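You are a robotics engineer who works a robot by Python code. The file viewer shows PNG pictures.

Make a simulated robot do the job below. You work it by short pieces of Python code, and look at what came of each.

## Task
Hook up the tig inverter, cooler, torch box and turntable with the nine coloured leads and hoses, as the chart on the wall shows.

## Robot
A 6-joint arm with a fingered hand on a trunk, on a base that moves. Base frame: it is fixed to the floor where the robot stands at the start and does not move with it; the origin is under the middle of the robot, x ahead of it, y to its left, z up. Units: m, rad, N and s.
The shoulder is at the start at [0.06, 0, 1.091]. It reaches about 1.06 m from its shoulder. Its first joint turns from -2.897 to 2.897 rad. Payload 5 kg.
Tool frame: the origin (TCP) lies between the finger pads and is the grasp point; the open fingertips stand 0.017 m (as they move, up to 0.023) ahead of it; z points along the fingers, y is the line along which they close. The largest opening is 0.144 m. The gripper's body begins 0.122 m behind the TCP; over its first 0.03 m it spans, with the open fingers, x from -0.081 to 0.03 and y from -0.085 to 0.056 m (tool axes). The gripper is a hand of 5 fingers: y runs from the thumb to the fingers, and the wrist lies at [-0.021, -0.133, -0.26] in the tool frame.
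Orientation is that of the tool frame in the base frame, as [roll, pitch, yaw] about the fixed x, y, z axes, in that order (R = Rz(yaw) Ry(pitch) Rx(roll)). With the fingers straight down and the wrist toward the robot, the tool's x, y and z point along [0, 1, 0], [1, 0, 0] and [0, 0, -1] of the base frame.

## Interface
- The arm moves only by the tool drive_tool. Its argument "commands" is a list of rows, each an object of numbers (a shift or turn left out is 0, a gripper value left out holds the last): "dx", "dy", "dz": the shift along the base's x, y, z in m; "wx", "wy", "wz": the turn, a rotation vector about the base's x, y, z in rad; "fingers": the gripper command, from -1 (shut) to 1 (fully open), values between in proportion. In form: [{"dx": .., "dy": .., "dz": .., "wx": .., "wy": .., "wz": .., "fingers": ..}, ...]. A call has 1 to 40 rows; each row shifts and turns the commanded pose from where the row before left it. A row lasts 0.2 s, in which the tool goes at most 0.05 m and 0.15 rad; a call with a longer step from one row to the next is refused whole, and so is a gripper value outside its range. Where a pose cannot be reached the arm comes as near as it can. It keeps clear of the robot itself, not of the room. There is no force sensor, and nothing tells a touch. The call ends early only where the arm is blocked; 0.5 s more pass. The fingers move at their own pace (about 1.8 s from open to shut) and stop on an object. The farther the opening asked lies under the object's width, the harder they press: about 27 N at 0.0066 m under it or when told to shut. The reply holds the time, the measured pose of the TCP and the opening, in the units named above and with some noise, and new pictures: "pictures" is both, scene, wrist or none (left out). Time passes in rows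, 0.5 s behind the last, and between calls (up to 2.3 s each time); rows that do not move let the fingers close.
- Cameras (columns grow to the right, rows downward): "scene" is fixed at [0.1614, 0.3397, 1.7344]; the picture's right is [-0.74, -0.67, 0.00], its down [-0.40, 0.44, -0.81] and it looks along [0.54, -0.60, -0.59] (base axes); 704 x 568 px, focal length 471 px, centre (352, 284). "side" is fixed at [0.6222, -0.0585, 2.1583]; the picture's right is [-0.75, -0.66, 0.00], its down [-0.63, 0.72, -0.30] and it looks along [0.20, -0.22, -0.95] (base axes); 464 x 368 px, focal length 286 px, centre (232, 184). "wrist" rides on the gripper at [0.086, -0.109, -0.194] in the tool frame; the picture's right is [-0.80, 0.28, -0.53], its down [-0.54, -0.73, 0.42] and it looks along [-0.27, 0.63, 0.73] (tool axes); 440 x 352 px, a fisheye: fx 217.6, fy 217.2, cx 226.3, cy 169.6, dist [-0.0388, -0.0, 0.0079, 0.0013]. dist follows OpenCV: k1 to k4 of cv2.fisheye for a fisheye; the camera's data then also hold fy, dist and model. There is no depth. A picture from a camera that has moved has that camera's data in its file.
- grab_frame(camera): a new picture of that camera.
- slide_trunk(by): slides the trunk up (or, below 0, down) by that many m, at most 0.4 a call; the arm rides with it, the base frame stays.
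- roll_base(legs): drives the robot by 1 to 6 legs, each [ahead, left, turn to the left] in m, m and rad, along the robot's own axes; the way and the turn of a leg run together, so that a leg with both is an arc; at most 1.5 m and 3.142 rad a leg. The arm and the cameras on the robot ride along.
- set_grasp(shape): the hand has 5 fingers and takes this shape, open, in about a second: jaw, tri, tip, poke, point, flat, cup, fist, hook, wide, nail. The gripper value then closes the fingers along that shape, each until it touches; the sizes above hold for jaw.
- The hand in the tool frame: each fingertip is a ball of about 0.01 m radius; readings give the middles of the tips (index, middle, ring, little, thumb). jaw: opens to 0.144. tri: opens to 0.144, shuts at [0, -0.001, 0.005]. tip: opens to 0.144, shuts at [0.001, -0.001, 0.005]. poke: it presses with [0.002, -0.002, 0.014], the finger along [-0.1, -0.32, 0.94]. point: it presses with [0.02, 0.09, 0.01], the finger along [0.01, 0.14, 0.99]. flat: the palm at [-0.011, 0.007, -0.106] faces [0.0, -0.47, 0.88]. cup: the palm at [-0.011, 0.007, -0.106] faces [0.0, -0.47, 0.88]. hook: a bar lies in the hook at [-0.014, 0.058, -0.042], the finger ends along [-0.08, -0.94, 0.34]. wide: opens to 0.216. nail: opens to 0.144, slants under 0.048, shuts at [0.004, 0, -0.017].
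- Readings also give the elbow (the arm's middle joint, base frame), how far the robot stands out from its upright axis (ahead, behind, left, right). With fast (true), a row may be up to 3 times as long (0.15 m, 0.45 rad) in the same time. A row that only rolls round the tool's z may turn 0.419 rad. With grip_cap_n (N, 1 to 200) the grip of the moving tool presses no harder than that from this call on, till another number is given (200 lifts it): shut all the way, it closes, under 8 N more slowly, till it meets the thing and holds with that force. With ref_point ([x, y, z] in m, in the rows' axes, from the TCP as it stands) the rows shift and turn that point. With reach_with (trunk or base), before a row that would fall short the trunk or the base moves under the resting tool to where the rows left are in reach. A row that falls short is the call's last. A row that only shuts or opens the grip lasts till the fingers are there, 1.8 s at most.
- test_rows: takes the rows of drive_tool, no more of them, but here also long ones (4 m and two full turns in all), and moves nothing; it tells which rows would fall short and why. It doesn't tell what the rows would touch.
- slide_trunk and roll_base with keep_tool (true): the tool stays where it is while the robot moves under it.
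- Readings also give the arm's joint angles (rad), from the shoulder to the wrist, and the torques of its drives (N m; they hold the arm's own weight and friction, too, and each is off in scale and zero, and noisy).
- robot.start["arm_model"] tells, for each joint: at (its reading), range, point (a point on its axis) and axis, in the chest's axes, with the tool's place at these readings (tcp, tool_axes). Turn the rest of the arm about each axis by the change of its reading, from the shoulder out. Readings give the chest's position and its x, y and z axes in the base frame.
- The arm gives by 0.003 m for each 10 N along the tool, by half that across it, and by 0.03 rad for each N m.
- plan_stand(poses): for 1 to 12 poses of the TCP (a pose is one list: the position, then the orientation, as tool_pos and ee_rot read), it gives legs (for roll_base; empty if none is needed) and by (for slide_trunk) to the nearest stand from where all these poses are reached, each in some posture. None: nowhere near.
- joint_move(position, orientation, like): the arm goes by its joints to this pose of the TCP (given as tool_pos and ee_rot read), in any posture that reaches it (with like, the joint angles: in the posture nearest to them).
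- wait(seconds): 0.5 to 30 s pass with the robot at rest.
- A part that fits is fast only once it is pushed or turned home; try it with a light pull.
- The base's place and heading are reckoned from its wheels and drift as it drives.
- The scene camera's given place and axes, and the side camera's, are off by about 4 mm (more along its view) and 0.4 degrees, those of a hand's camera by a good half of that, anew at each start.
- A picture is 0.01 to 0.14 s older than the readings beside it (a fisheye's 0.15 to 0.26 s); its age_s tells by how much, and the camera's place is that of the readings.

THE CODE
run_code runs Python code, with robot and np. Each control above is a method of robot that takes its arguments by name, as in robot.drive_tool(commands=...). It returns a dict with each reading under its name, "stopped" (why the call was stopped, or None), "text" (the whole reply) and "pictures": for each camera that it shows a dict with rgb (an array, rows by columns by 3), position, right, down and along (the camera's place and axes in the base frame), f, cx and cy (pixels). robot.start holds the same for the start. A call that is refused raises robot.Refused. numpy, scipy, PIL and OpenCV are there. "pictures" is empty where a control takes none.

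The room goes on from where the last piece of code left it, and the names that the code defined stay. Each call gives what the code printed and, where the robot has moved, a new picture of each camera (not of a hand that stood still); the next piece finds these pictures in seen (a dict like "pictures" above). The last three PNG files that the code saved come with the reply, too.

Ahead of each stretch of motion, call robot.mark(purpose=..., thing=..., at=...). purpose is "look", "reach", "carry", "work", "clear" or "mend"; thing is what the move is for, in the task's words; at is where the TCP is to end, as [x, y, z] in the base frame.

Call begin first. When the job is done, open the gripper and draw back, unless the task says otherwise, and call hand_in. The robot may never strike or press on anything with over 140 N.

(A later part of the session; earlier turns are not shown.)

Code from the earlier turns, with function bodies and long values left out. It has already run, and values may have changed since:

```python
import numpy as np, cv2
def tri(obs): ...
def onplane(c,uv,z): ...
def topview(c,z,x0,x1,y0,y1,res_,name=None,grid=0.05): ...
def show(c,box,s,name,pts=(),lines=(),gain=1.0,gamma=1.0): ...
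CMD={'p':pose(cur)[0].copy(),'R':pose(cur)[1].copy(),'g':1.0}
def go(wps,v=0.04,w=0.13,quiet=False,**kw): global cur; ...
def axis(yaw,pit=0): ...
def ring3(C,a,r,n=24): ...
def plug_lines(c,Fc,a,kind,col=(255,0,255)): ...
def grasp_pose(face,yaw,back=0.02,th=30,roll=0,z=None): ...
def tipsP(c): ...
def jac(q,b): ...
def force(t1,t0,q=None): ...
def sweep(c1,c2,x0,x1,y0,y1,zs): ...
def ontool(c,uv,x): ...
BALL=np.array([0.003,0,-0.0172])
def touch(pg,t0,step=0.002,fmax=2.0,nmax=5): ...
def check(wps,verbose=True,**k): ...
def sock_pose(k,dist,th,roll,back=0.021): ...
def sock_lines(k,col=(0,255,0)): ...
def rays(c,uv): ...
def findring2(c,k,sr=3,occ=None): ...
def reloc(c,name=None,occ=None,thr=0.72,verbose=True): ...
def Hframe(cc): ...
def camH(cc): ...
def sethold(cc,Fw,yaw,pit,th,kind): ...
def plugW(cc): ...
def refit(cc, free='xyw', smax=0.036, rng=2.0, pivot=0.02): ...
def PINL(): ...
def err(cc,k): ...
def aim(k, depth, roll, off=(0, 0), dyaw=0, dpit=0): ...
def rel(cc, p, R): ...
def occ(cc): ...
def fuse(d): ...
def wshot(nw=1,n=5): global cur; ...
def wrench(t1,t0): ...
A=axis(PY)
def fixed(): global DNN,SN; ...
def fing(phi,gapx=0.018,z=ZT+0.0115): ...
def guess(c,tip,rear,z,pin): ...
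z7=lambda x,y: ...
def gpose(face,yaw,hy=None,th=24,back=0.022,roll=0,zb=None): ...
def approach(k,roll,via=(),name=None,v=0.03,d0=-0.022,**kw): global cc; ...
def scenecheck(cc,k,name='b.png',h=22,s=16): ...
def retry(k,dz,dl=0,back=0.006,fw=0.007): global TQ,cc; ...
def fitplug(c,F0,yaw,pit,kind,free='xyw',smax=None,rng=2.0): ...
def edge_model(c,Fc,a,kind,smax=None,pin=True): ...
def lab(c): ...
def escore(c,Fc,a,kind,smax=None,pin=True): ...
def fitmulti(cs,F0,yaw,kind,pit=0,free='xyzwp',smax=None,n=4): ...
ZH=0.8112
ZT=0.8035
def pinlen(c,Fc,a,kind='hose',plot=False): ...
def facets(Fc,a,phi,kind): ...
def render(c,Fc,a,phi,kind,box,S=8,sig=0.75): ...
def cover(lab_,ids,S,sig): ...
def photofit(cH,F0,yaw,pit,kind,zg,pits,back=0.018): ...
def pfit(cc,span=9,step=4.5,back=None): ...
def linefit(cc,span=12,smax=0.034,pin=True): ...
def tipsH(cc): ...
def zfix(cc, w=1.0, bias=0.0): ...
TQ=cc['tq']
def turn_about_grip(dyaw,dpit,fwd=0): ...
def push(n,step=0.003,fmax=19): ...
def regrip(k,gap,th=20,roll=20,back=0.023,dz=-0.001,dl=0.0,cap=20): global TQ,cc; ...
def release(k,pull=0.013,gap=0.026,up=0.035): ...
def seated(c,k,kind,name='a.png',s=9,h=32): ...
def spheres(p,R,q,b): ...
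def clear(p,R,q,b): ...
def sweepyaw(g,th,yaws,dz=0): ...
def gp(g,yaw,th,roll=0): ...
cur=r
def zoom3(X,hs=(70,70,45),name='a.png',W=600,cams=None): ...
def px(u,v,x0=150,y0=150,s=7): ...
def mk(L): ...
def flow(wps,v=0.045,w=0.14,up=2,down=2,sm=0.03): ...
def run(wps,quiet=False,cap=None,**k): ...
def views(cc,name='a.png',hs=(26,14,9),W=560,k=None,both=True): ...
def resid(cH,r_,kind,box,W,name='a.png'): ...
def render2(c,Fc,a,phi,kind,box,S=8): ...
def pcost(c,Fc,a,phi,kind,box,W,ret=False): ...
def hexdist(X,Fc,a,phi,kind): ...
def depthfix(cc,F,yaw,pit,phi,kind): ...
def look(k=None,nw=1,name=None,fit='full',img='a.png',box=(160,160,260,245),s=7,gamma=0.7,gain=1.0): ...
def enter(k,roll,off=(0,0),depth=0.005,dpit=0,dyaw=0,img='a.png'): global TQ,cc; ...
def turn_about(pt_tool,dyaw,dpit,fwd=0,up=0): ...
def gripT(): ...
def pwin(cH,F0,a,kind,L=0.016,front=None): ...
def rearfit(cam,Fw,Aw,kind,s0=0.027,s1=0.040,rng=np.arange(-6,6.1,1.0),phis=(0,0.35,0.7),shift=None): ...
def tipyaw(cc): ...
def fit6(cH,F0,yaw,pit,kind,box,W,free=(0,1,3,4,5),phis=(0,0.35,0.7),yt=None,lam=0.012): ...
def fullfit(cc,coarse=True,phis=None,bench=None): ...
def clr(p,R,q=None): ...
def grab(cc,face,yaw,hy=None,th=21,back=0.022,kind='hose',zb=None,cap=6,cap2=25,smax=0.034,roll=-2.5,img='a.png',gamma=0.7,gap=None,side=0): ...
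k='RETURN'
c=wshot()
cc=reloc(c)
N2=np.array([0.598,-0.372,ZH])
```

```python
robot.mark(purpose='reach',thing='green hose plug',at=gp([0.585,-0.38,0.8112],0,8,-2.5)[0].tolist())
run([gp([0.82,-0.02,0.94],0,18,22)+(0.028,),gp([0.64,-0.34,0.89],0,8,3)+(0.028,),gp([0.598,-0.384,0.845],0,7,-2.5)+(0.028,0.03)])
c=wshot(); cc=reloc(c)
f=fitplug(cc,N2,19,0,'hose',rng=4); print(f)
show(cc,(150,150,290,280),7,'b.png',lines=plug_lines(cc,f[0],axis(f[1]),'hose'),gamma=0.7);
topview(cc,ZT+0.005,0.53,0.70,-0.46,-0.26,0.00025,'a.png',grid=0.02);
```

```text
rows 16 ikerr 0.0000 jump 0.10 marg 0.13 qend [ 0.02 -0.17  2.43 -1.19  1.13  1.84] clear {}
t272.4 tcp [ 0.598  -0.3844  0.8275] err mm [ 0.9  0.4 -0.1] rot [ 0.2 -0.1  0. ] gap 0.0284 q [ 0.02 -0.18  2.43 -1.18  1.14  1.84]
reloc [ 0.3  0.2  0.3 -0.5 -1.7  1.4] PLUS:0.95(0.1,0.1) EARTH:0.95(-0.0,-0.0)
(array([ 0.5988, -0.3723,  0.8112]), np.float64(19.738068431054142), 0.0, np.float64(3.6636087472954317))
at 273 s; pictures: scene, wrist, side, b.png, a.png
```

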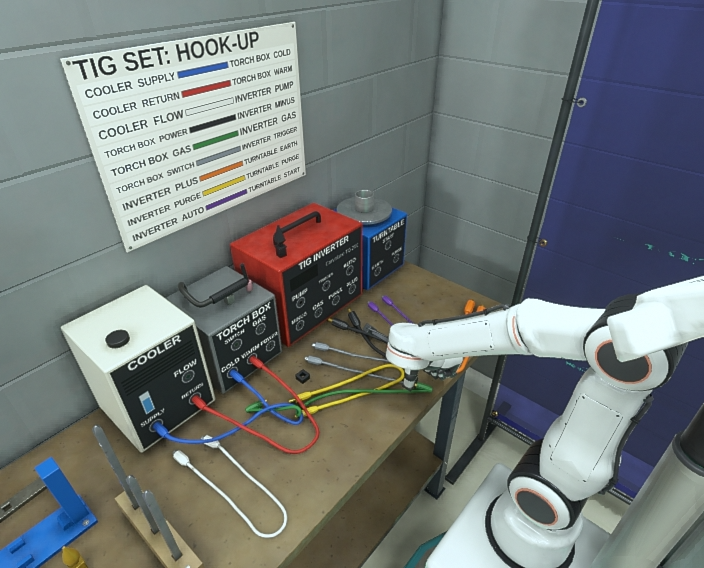

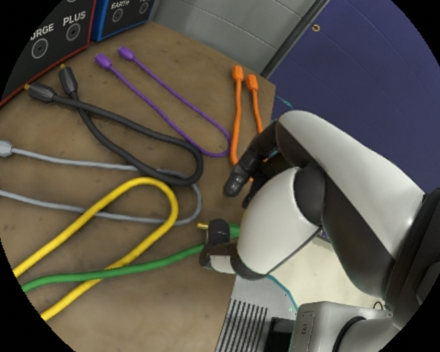

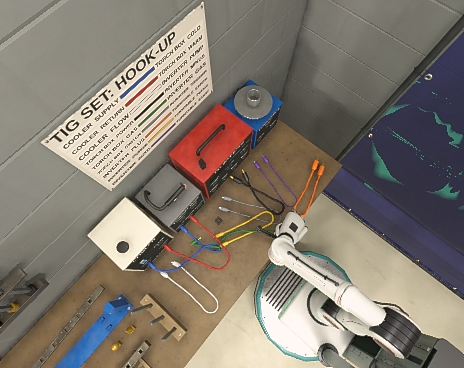

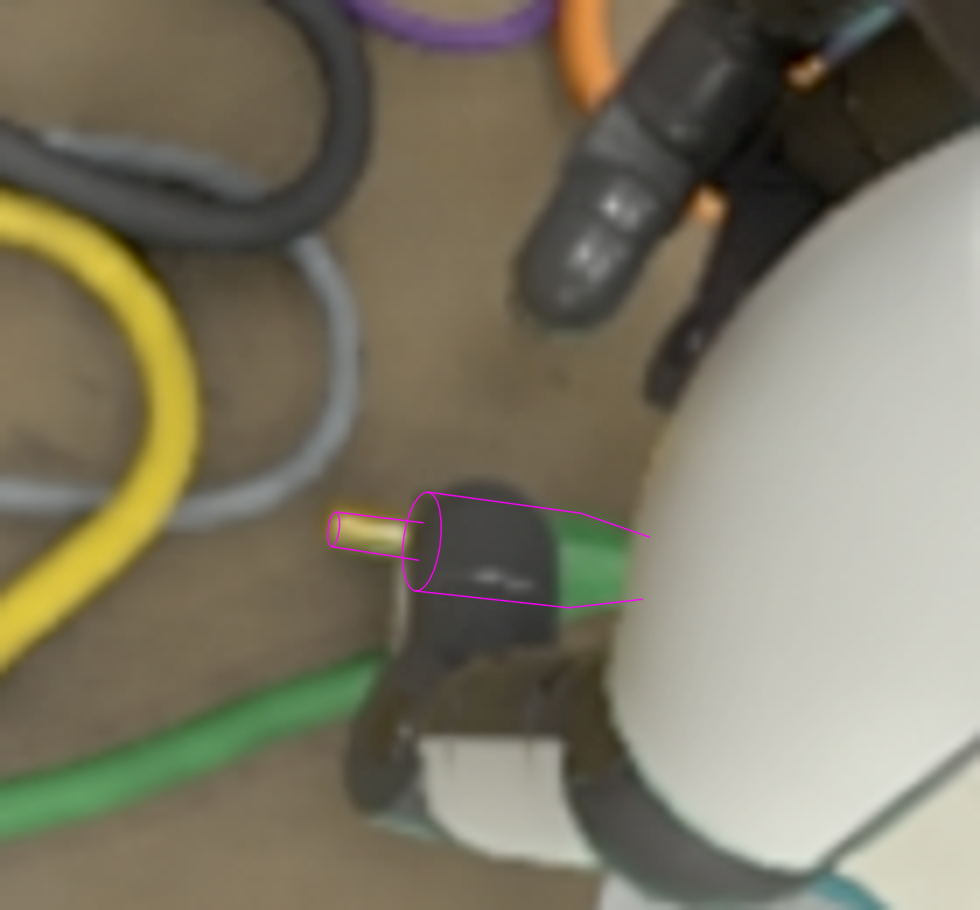

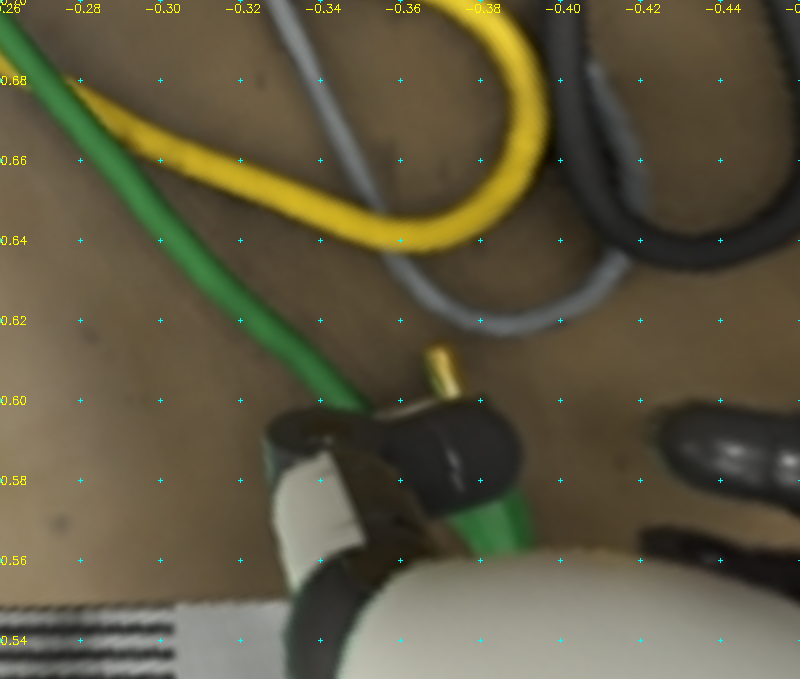

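```python
path=[rel(cc,*gp([0.611,-0.380,0.826],0,7,-2.5))+(None,0.015),rel(cc,*gp([0.611,-0.380,0.8138],0,7,-2.5))+(None,0.008),rel(cc,*gp([0.601,-0.396,0.8138],-4,8,-2.5))+(None,0.008),rel(cc,*gp([0.587,-0.399,0.8135],-8,9,-2.5))+(None,0.008)]
assert check(path); go(path)
c=wshot(); cc=reloc(c)
show(cc,(150,150,290,280),7,'b.png',gamma=0.7);
topview(cc,ZT+0.005,0.53,0.70,-0.46,-0.26,0.00025,'a.png',grid=0.02);
```

```text
rows 9 ikerr 0.0000 jump 0.04 marg 0.11 qend [ 0.05 -0.09  2.45 -1.22  1.11  2.04] clear {}
t275.1 tcp [ 0.5884 -0.3976  0.7961] err mm [2.4 3.1 0.3] rot [ 0.4 -0.  -0.1] gap 0.0279 q [ 0.04 -0.09  2.44 -1.21  1.12  2.04]
reloc [0. 0. 0. 0. 0. 0.]
at 276 s; pictures: scene, wrist, side, b.png, a.png
```

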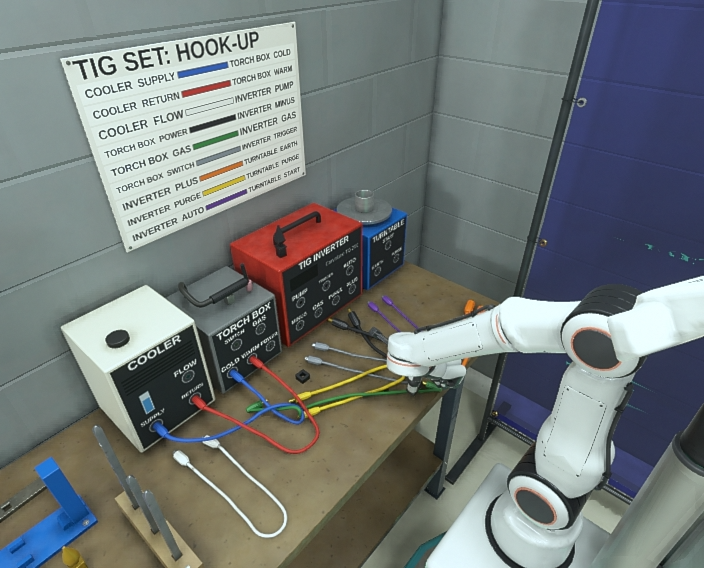

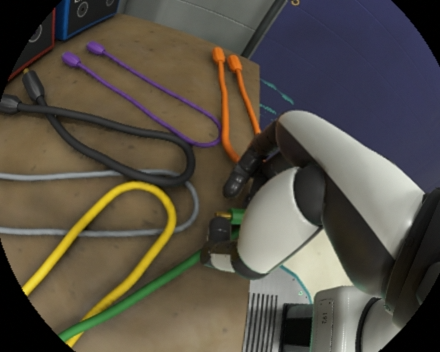

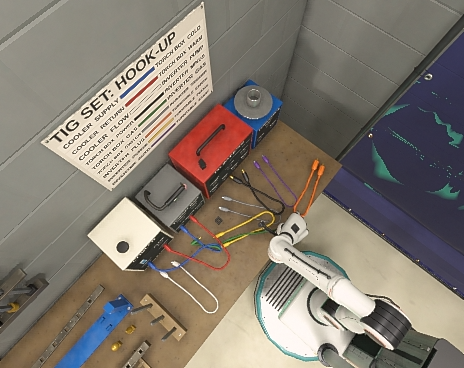

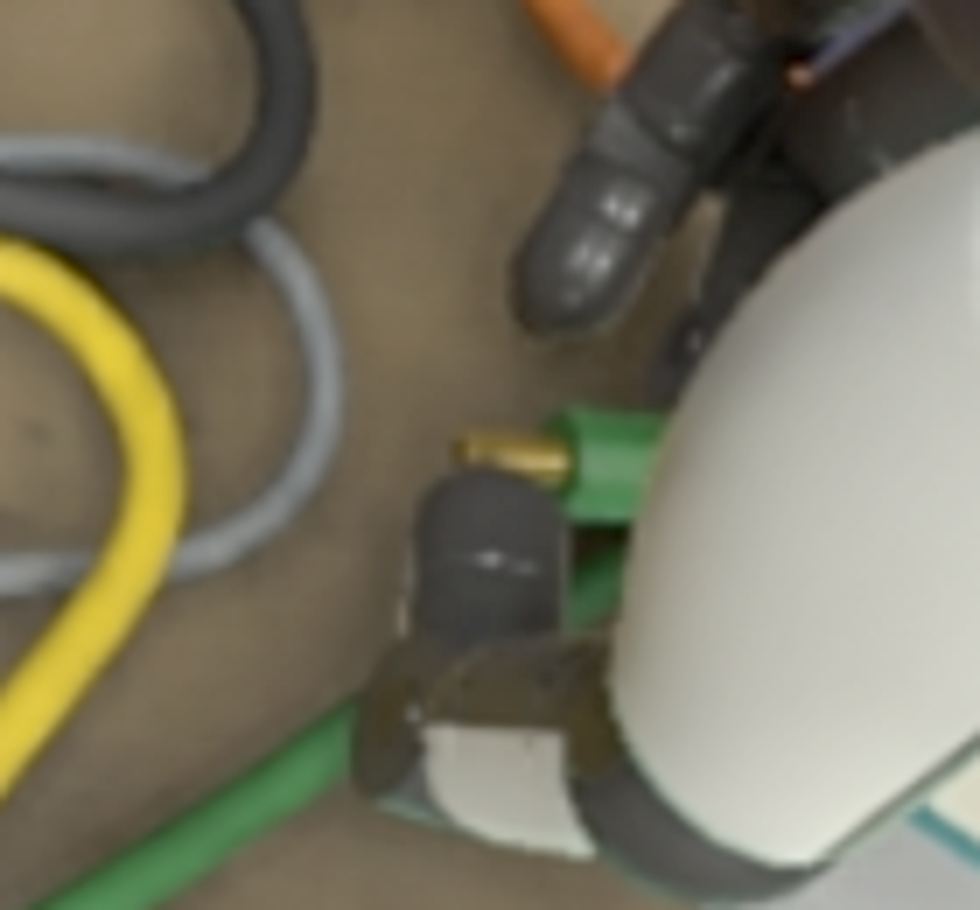

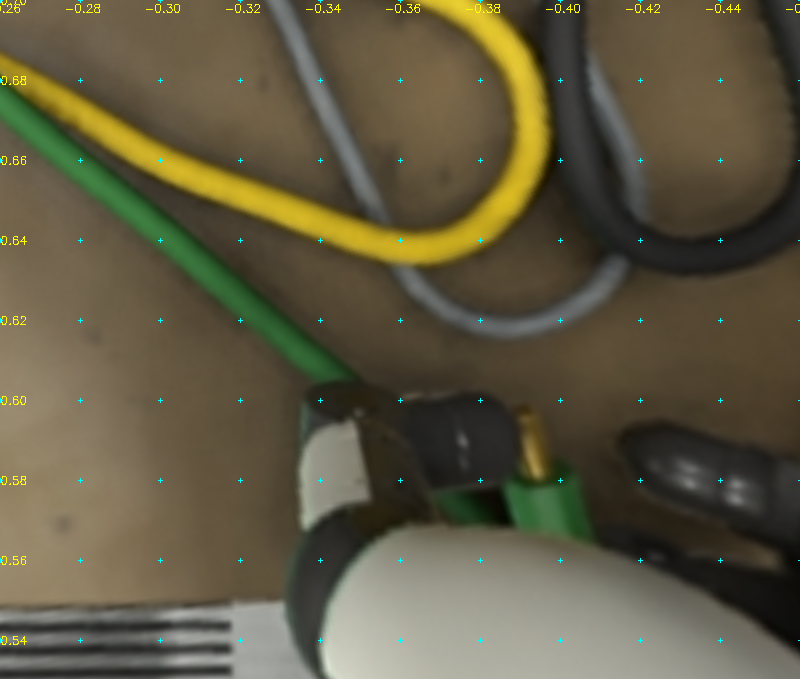

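```python
F0,w0=guess(cc,px(462,450),px(650,466),ZH,0.0156); f=fitplug(cc,F0,w0,0,'hose',smax=0.012,rng=2); print(F0,w0,f)
T=cc['tp']+cc['tips'][[0,4]]@cc['tR'].T; print(T)
g=f[0]+axis(f[1])*0.0105; g[2]=0.8110
for hy in (8,4):
    print(check([rel(cc,*gp(g,hy,4,-2.5))]))
```

```text
[ 0.5829 -0.3934  0.8112] 14.305614137100514 (array([ 0.5812, -0.3936,  0.8112]), np.float64(10.259204735514066), 0.0, np.float64(4.827415422612676))
[[ 0.5858 -0.4228  0.8131]
 [ 0.593  -0.3744  0.8139]]
rows 3 ikerr 0.0000 jump 0.07 marg 0.06 qend [ 0.07 -0.15  2.51 -1.24  0.97  1.84] clear {}
True
rows 2 ikerr 0.0000 jump 0.09 marg 0.09 qend [ 0.06 -0.12  2.48 -1.23  1.02  1.87] clear {}
True
at 276 s; pictures: none, as the robot has not moved
```

```python
t0=cc['tq']
go([rel(cc,*gp(g+[0.0005,-0.001,0.002],7,4,-2.5))+(0.014,0.004),rel(cc,*gp(g+[0.0005,-0.001,0],7,4,-2.5))+(0.012,0.004)],w=0.08,quiet=True)
go([(None,None,-1)],grip_cap_n=8,quiet=True)
c=wshot(); cc=reloc(c,verbose=False); print(c['gap'],cc['tp']+cc['tips'][[0,4]]@cc['tR'].T)
show(cc,(150,150,290,280),7,'b.png',gamma=0.7);
```

```text
0.0 [[ 0.5978 -0.395   0.8126]
 [ 0.5949 -0.3732  0.8137]]
at 279 s; pictures: scene, wrist, side, b.png
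```

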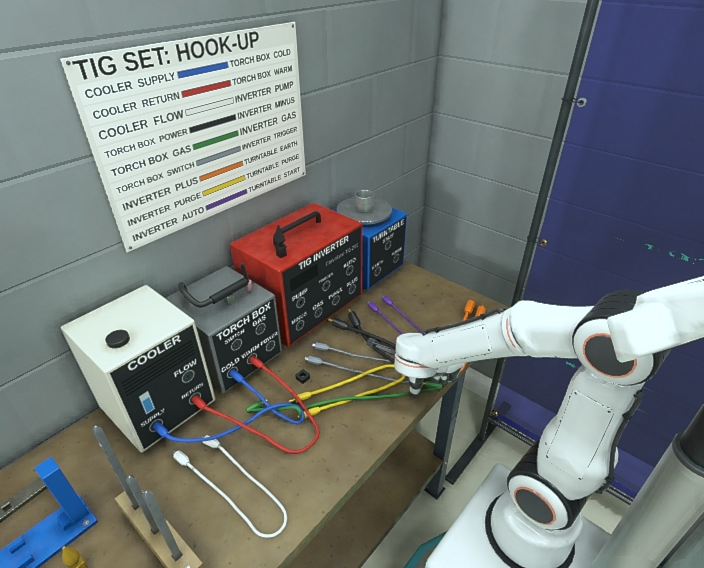

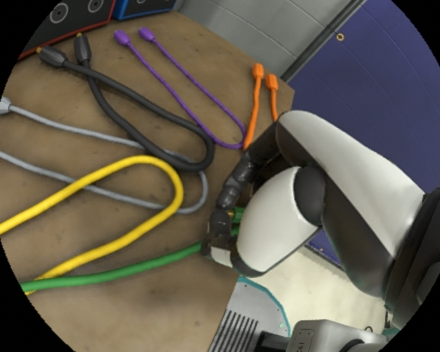

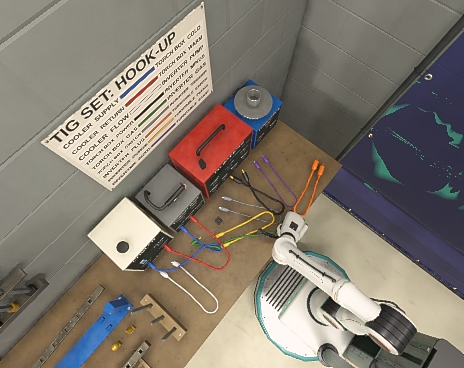

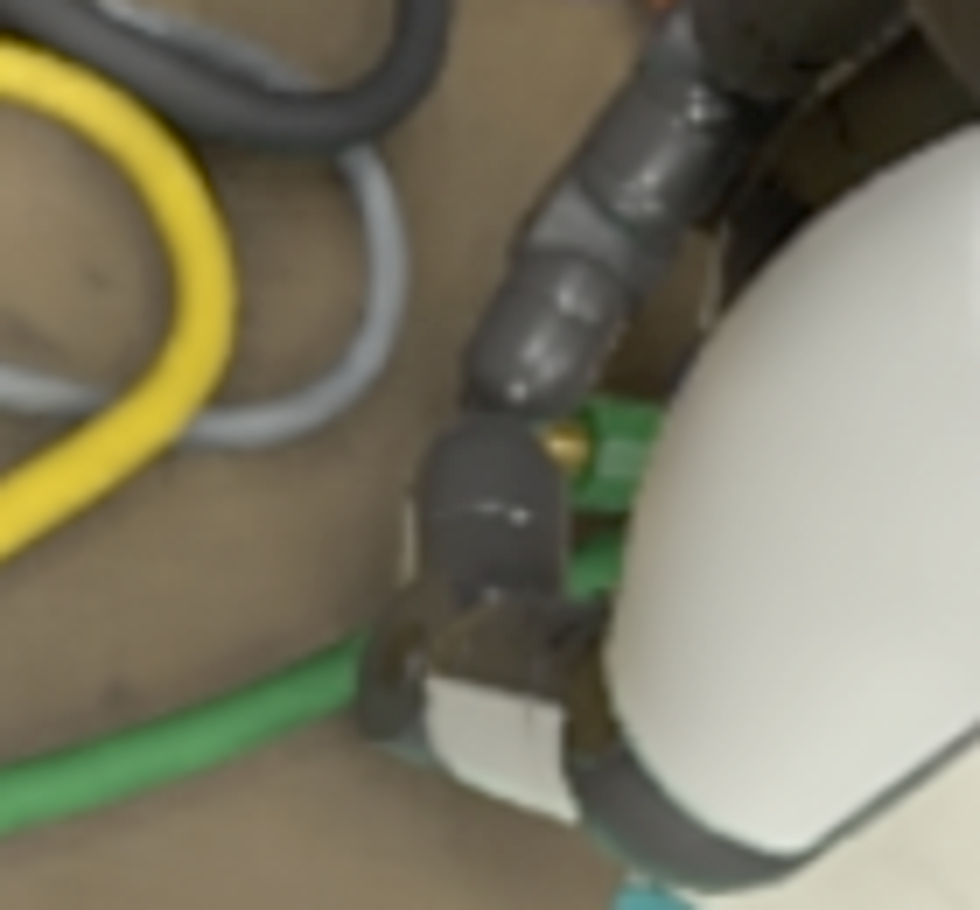

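```python
f2=fitplug(cc,f[0],f[1],0,'hose',smax=0.008,rng=3); print(f2,cc['tips'][[0,4]],CMD['p']-cc['tp'])
Fc=onplane(cc,px(583,448),ZH); print(Fc)
show(cc,(200,185,260,240),16,'b.png',lines=plug_lines(cc,f2[0],axis(f2[1]),'hose'),pts=tipsP(cc),gamma=0.6);
fixed(); zoom3([0.575,-0.39,0.812],hs=(40,22,14),name='a.png')
```

```text
(array([ 0.5827, -0.3925,  0.8112]), np.float64(14.568218231381051), 0.0, np.float64(3.6549301386130675)) [[ 0.0065  0.005  -0.0158]
 [ 0.0064 -0.017  -0.0179]] [-0.0044 -0.0045 -0.0035]
[ 0.5836 -0.3917  0.8112]
at 279 s; pictures: b.png, a.png
```

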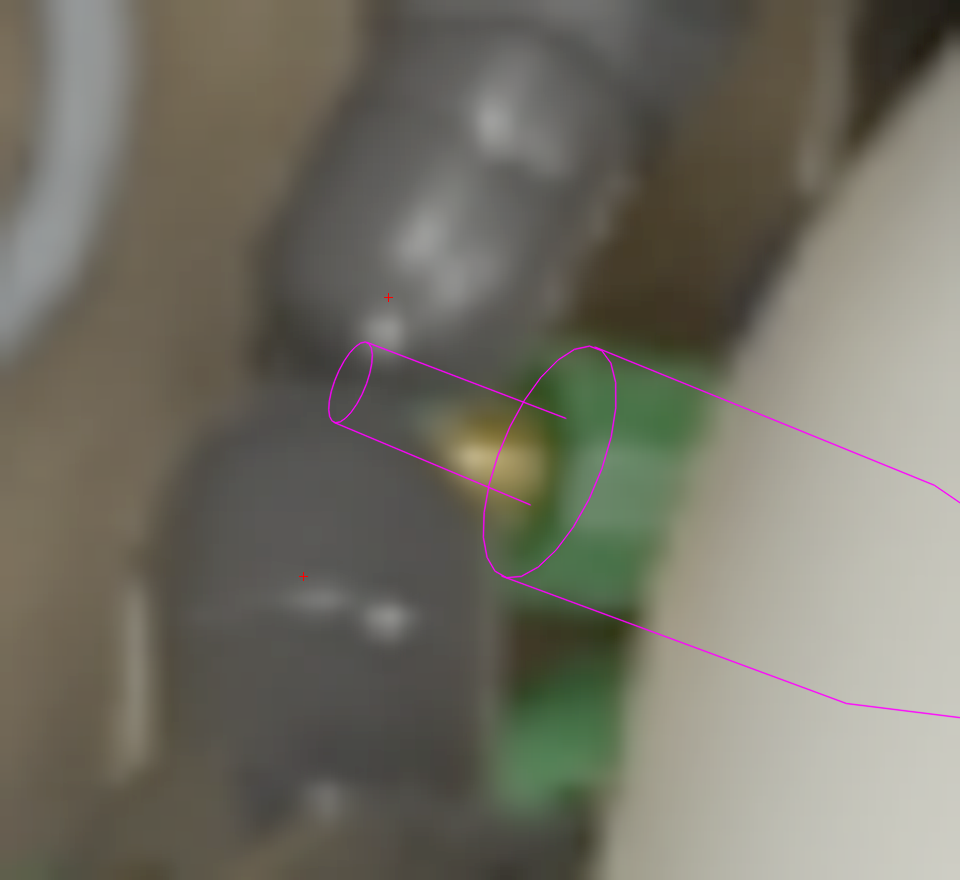

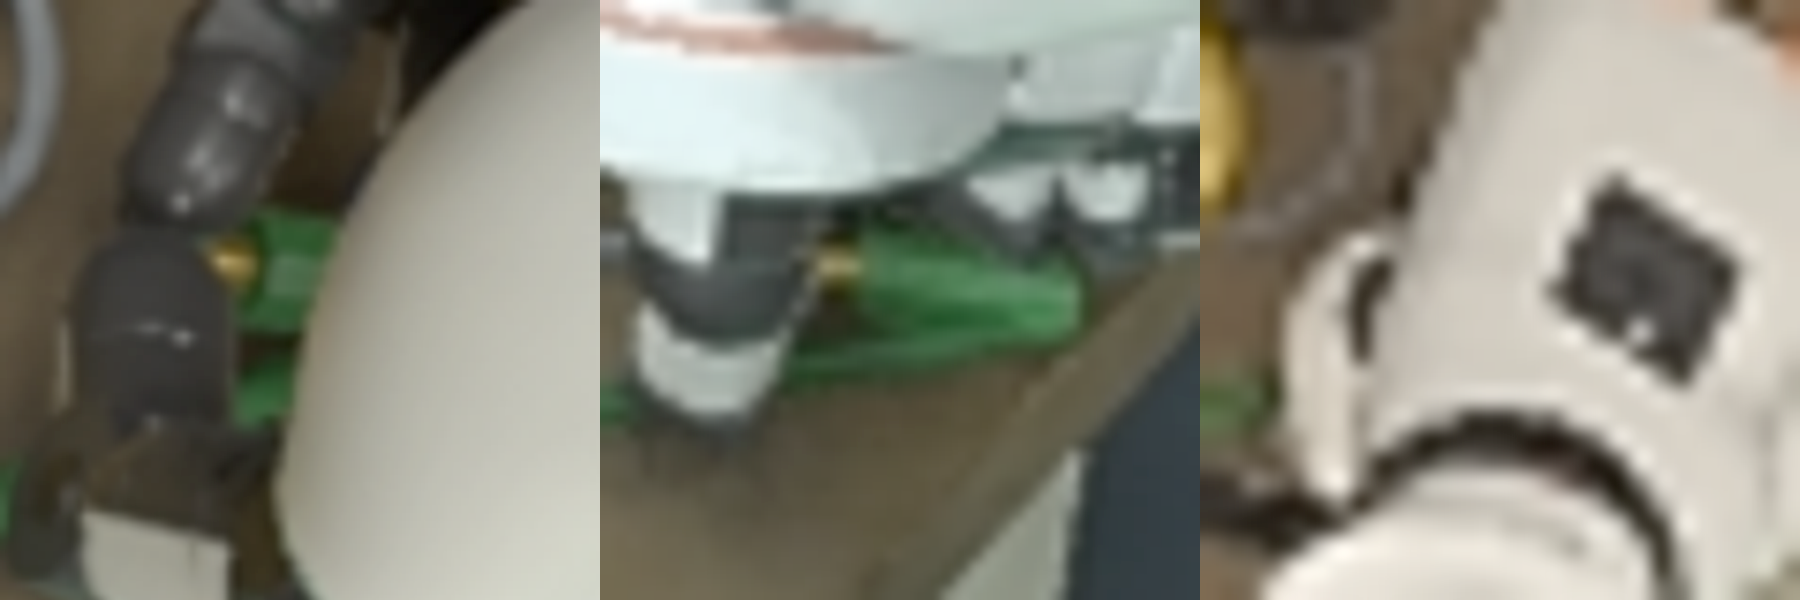

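```python
def thumbpose(T,hy,th,gap,z=0.8145):
    g=np.array([T[0],T[1],z])-axis(hy+90)*(gap/2+0.0135); return gp(g,hy,th,-2.5)+(gap,0.007)
robot.mark(purpose='mend',thing='green hose plug',at=thumbpose((0.597,-0.424),-25,6,0.008)[0].tolist())
off=np.array([0.001,0.0015,0.0])
path=[thumbpose((0.590,-0.3725),7,4,0.008),thumbpose((0.5965,-0.393),-2,5,0.008),thumbpose((0.5995,-0.412),-15,6,0.008),thumbpose((0.598,-0.424),-25,6,0.008)]
path=[(p[0]-off,)+p[1:] for p in path]
path.append((path[-1][0]+[0.002,0.004,0.022],path[-1][1],0.012,0.012))
assert check(path); go(path)
c=wshot(); cc=reloc(c,verbose=False)
show(cc,(150,150,290,280),7,'b.png',gamma=0.7); fixed(); zoom3([0.575,-0.41,0.812],hs=(40,22,14),name='a.png')
```

```text
rows 11 ikerr 0.0000 jump 0.05 marg 0.08 qend [ 0.14  0.03  2.25 -1.15  1.36  1.95] clear {}
t282.0 tcp [ 0.5899 -0.4361  0.8173] err mm [-0.3  1.4 -1.8] rot [-0.  -0.1 -0.2] gap 0.0114 q [ 0.13  0.03  2.25 -1.14  1.36  1.96]
at 282 s; pictures: scene, wrist, side, b.png, a.png
```

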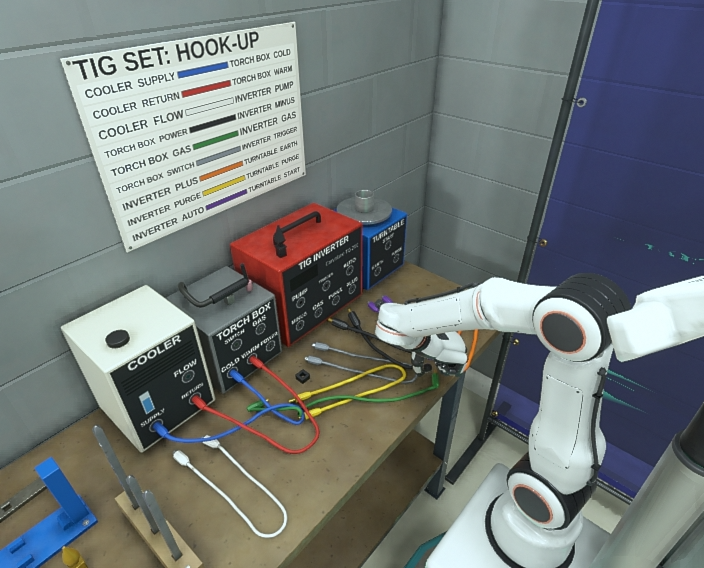

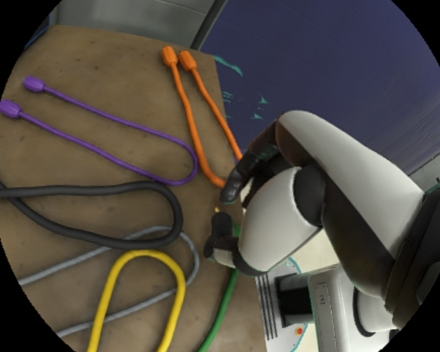

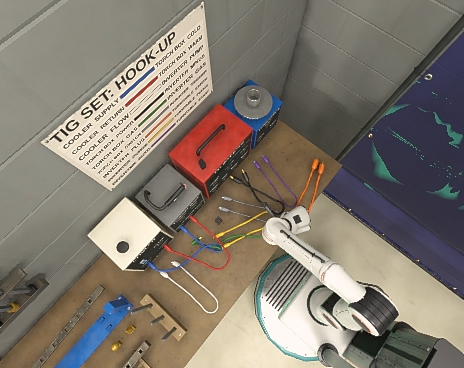

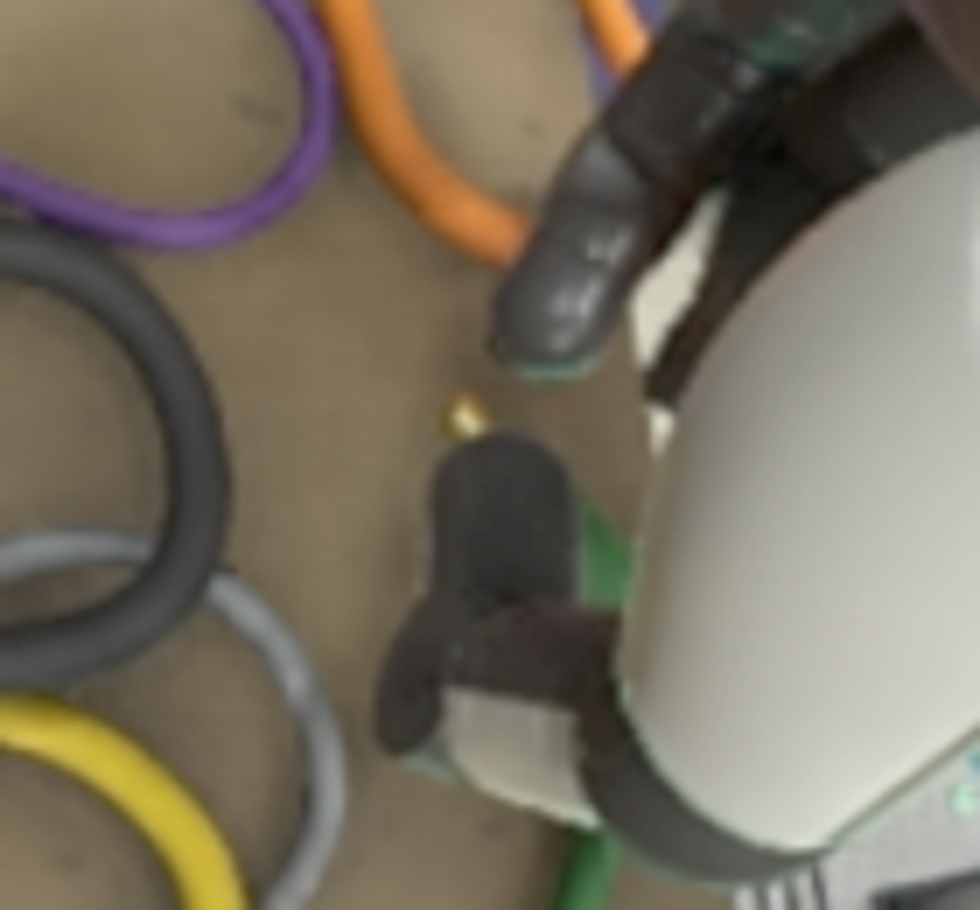

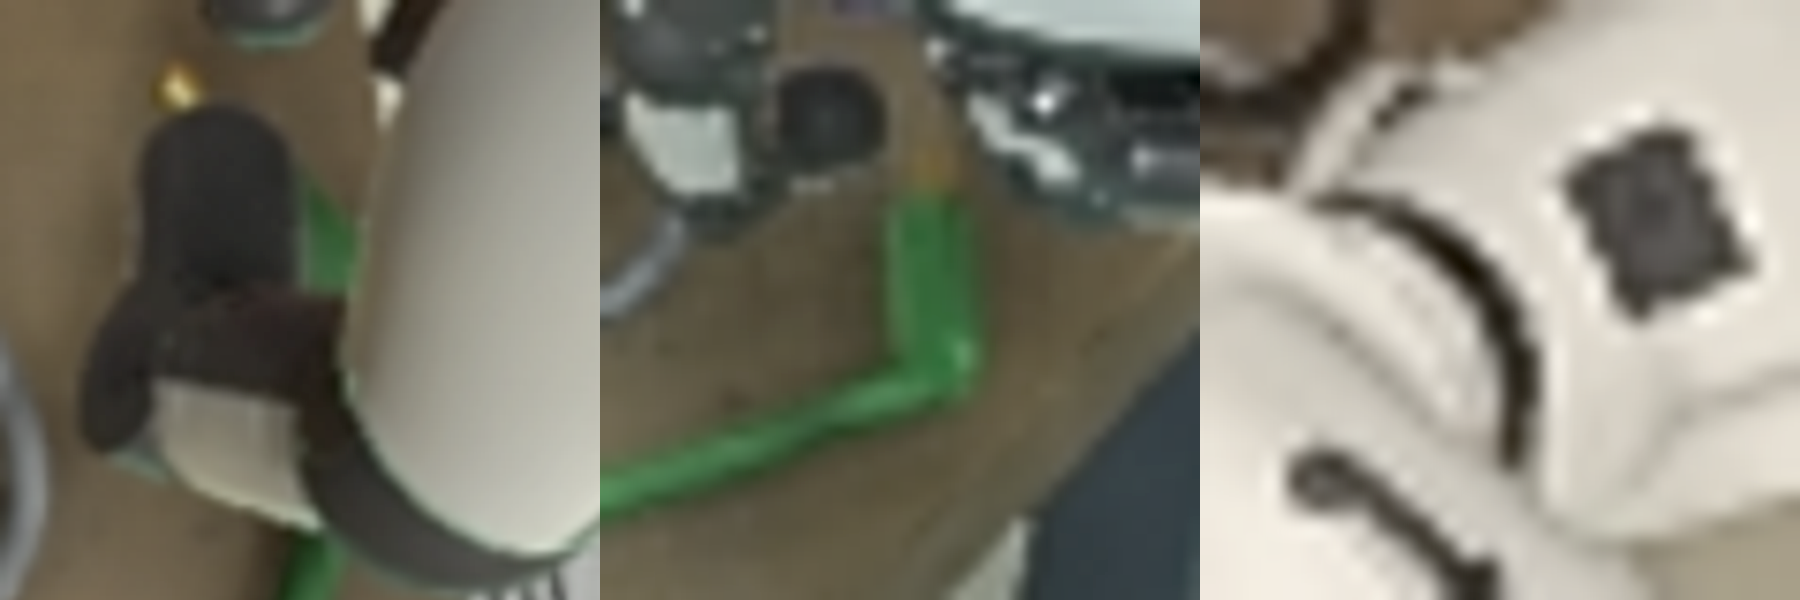

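```python
T=onplane(cc,px(460,403),ZH); f=fitmulti([SN,DNN][:1],T-axis(-55)*0.0156,-55,'hose',free='xyw'); print(T,f)
pg,Rp=gpose(f[0],f[1],f[1],14,0.021,-2.5)
robot.mark(purpose='reach',thing='green hose plug',at=pg.tolist())
path=[(pg+[0,0,0.024],Rp,0.026,0.012)]; assert check(path+[(pg,Rp)]); go(path,quiet=True)
c=wshot(); cc=reloc(c,verbose=False)
f=fitplug(cc,f[0],f[1],0,'hose',rng=3); print(f)
show(cc,(150,150,290,280),7,'b.png',lines=plug_lines(cc,f[0],axis(f[1]),'hose'),gamma=0.7);
```

```text
[ 0.5913 -0.4462  0.8112] (array([ 0.5838, -0.4321,  0.8112]), np.float64(-53.7450928648567), 0.0, np.float64(4.294106157984827))
rows 5 ikerr 0.0000 jump 0.09 marg 0.34 qend [ 0.07  0.16  2.19 -1.07  1.55  2.39] clear {}
(array([ 0.5824, -0.4341,  0.8112]), np.float64(-53.18154123126653), 0.0, np.float64(4.085772880486429))
at 284 s; pictures: scene, wrist, side, b.png
```

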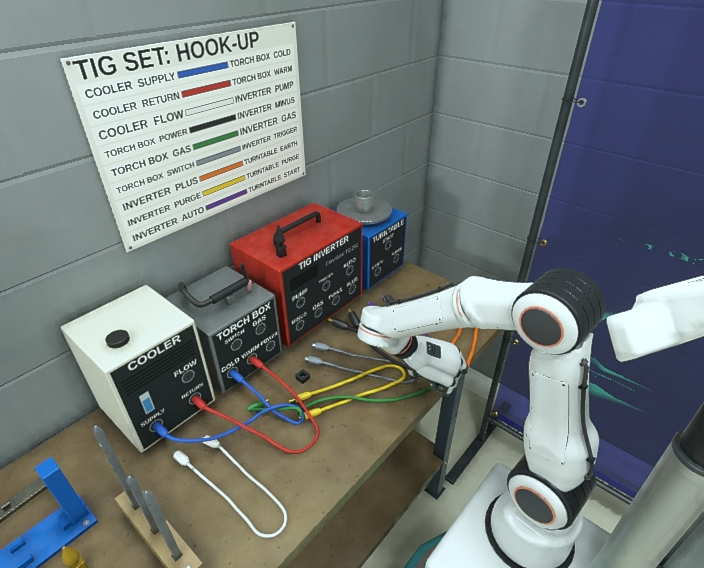

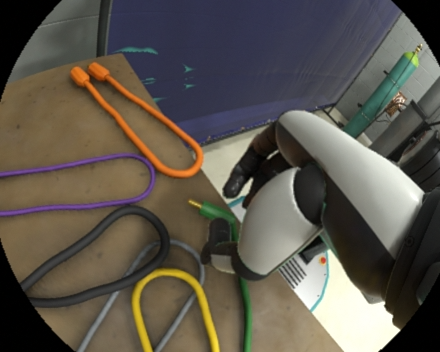

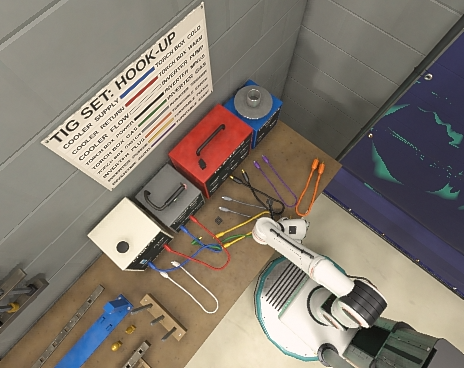

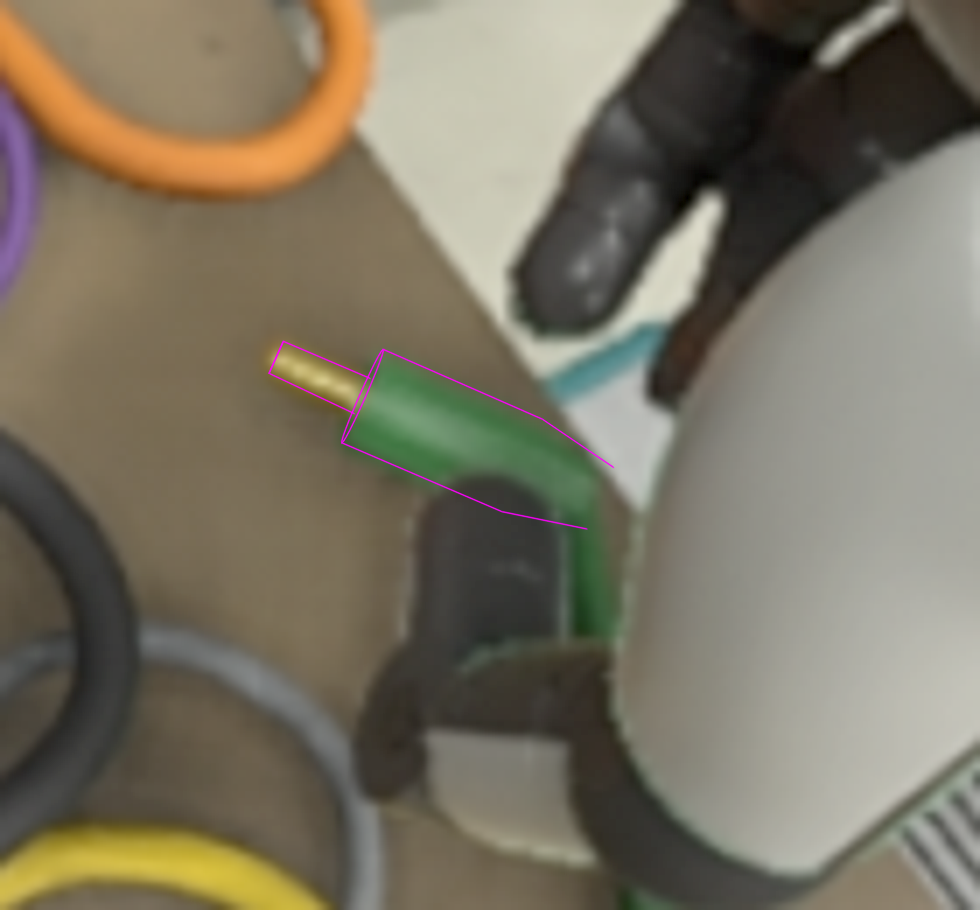

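```python
cc=grab(cc,f[0],f[1],-54,14,0.020,roll=-3)
```

```text
down [2.6 0.8 2.4] tips [[0.5524, -0.434, 0.8097], [0.5911, -0.4051, 0.811]]
gap 0.0129 0.0095
bench: dz bias 1.0 dyaw -2.8
bench: dz bias 1.0 dyaw -2.9
fit 1.46 F [16.8  1.7 17.7] yaw 2.0 (tips 5.0) pit -0.2 phi 45 contact [7.4 7.4] back 17.3 sink 0.1
at 287 s; pictures: scene, wrist, side, a.png
```

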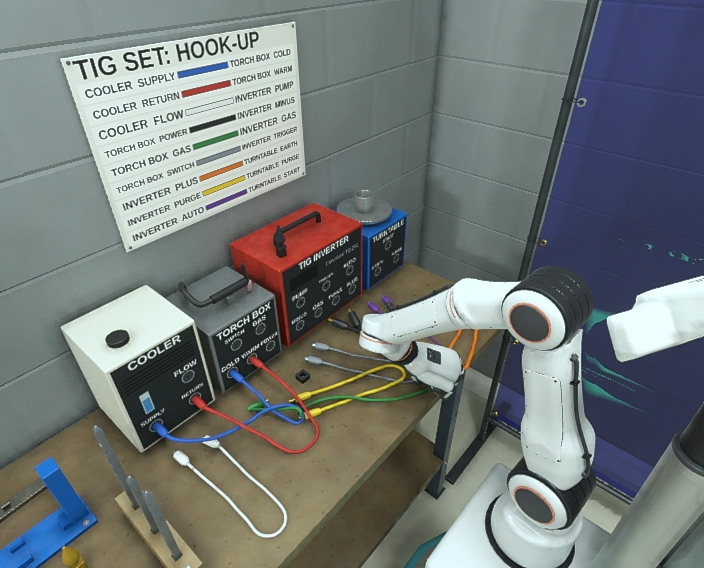

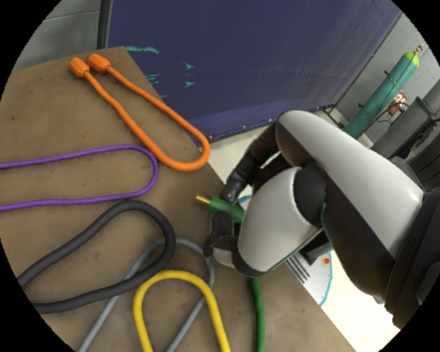

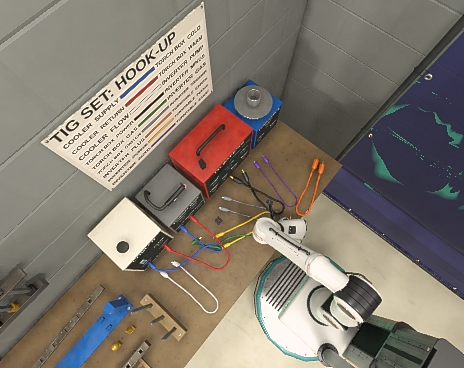

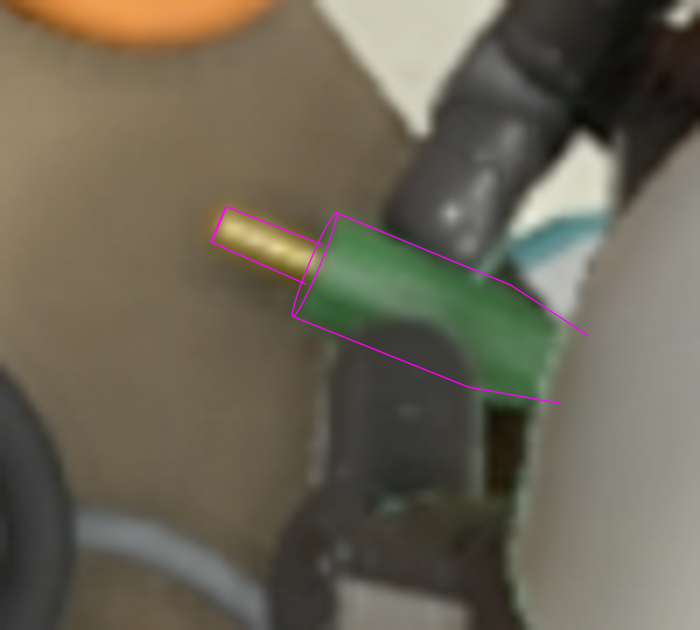

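```python
g0=CMD['p']+CMD['R']@BALL
robot.mark(purpose='work',thing='green hose',at=gp([0.50,-0.70,0.87],-85,18,10)[0].tolist())
run([gp(g0+[0,-0.003,0.02],-56,14,-2)+(-1,0.015),gp([0.545,-0.47,0.86],-70,16,5)+(-1,0.03),gp([0.515,-0.56,0.865],-85,16,10)+(-1,0.03)],cap=20,up=1,down=1)
c=wshot(); cc=reloc(c,verbose=False); fixed(); print(c['gap'])
zoom3([0.765,-0.13,0.83],hs=(50,55,35),name='d.png',cams=(SN,SN,DNN))
```

```text
rows 8 ikerr 0.0000 jump 0.08 marg 0.39 qend [ 0.55  0.09  2.05 -0.94  1.56  2.37] clear {}
t290.3 tcp [ 0.5194 -0.5594  0.8454] err mm [ 1.2  2.2 -2.5] rot [ 0.1 -0.   0.1] gap 0.0057 q [ 0.55  0.09  2.06 -0.94  1.55  2.38]
0.0058
at 291 s; pictures: scene, wrist, side, d.png
```

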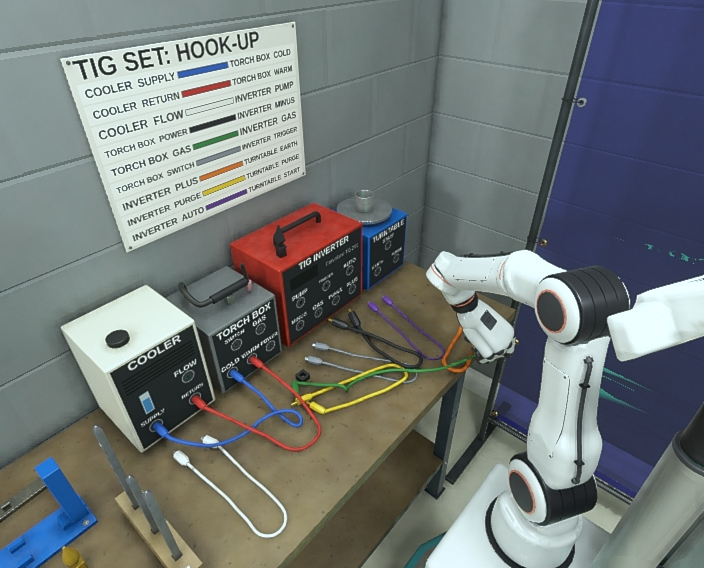

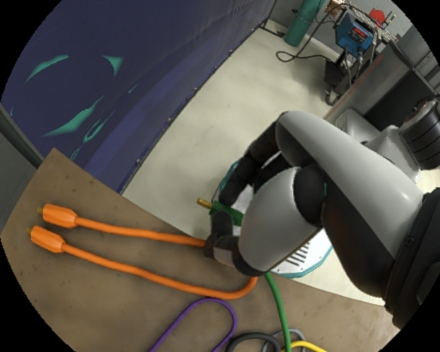

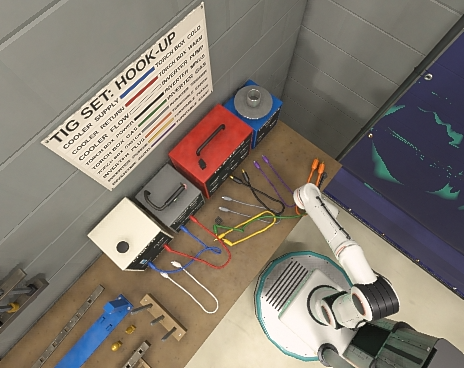

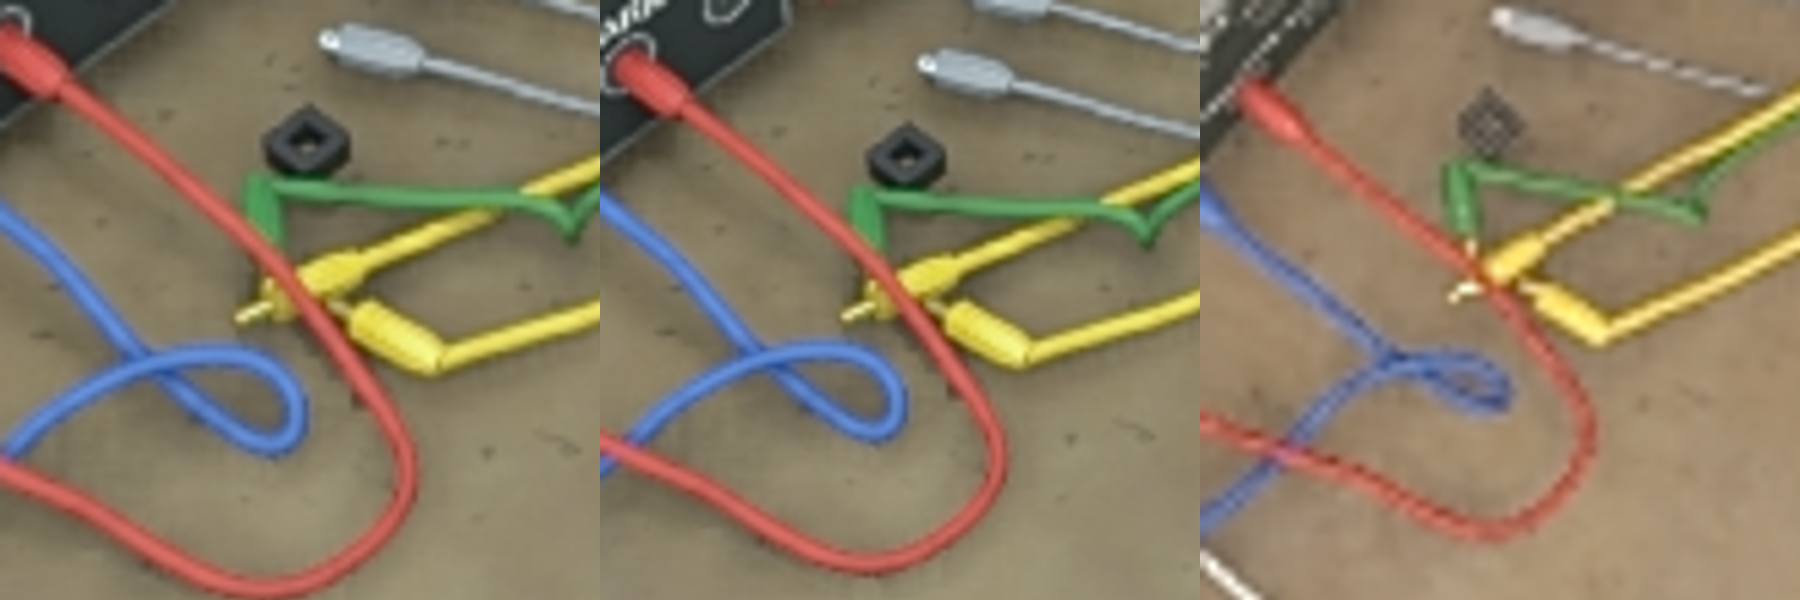

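```python
top,r=85,20
L1=[([0.575,-0.48,0.95],-65,25,10),([0.67,-0.33,1.15],-30,55,15),([0.75,-0.21,1.33],-5,top,r),([0.74,-0.16,1.45],0,top,r,0.035)]
Lc=[([0.745,-0.02,1.47],0,top,r),([0.78,0.025,1.425],0,top,r)]
L2=[([0.765,0.025,1.385],0,top,r,0.03),([0.61,0.02,1.29],-10,70,r),([0.585,-0.06,1.18],-30,50,20),([0.585,-0.2,1.02],-55,28,12),([0.585,-0.33,0.88],-62,16,3),([0.585,-0.385,0.822],-62,14,-2.5,0.02)]
print(check(flow(mk(L1+Lc+L2)),w=0.149))
robot.mark(purpose='carry',thing='green hose',at=gp([0.585,-0.385,0.818],-62,14,-2.5)[0].tolist())
run(mk(L1),cap=9,up=1,down=4)
print(tri([(SN,(300,385)),(DNN,(218,228))])[0])
```

```text
rows 47 ikerr 0.0000 jump 0.14 marg 0.27 qend [ 0.03  0.22  2.07 -1.02  1.71  2.42] clear {}
True
rows 21 ikerr 0.0000 jump 0.10 marg 0.27 qend [-0.63 -0.19  1.39 -1.68  1.65  2.42] clear {}
t296.1 tcp [ 0.7573 -0.1567  1.445 ] err mm [ 0.4  1.8 -0.8] rot [ 0.3 -0.  -0.1] gap 0.0061 q [-0.63 -0.19  1.39 -1.68  1.65  2.43]
[ 0.8148 -0.1701  0.8186]
at 296 s; pictures: scene, wrist, side
```

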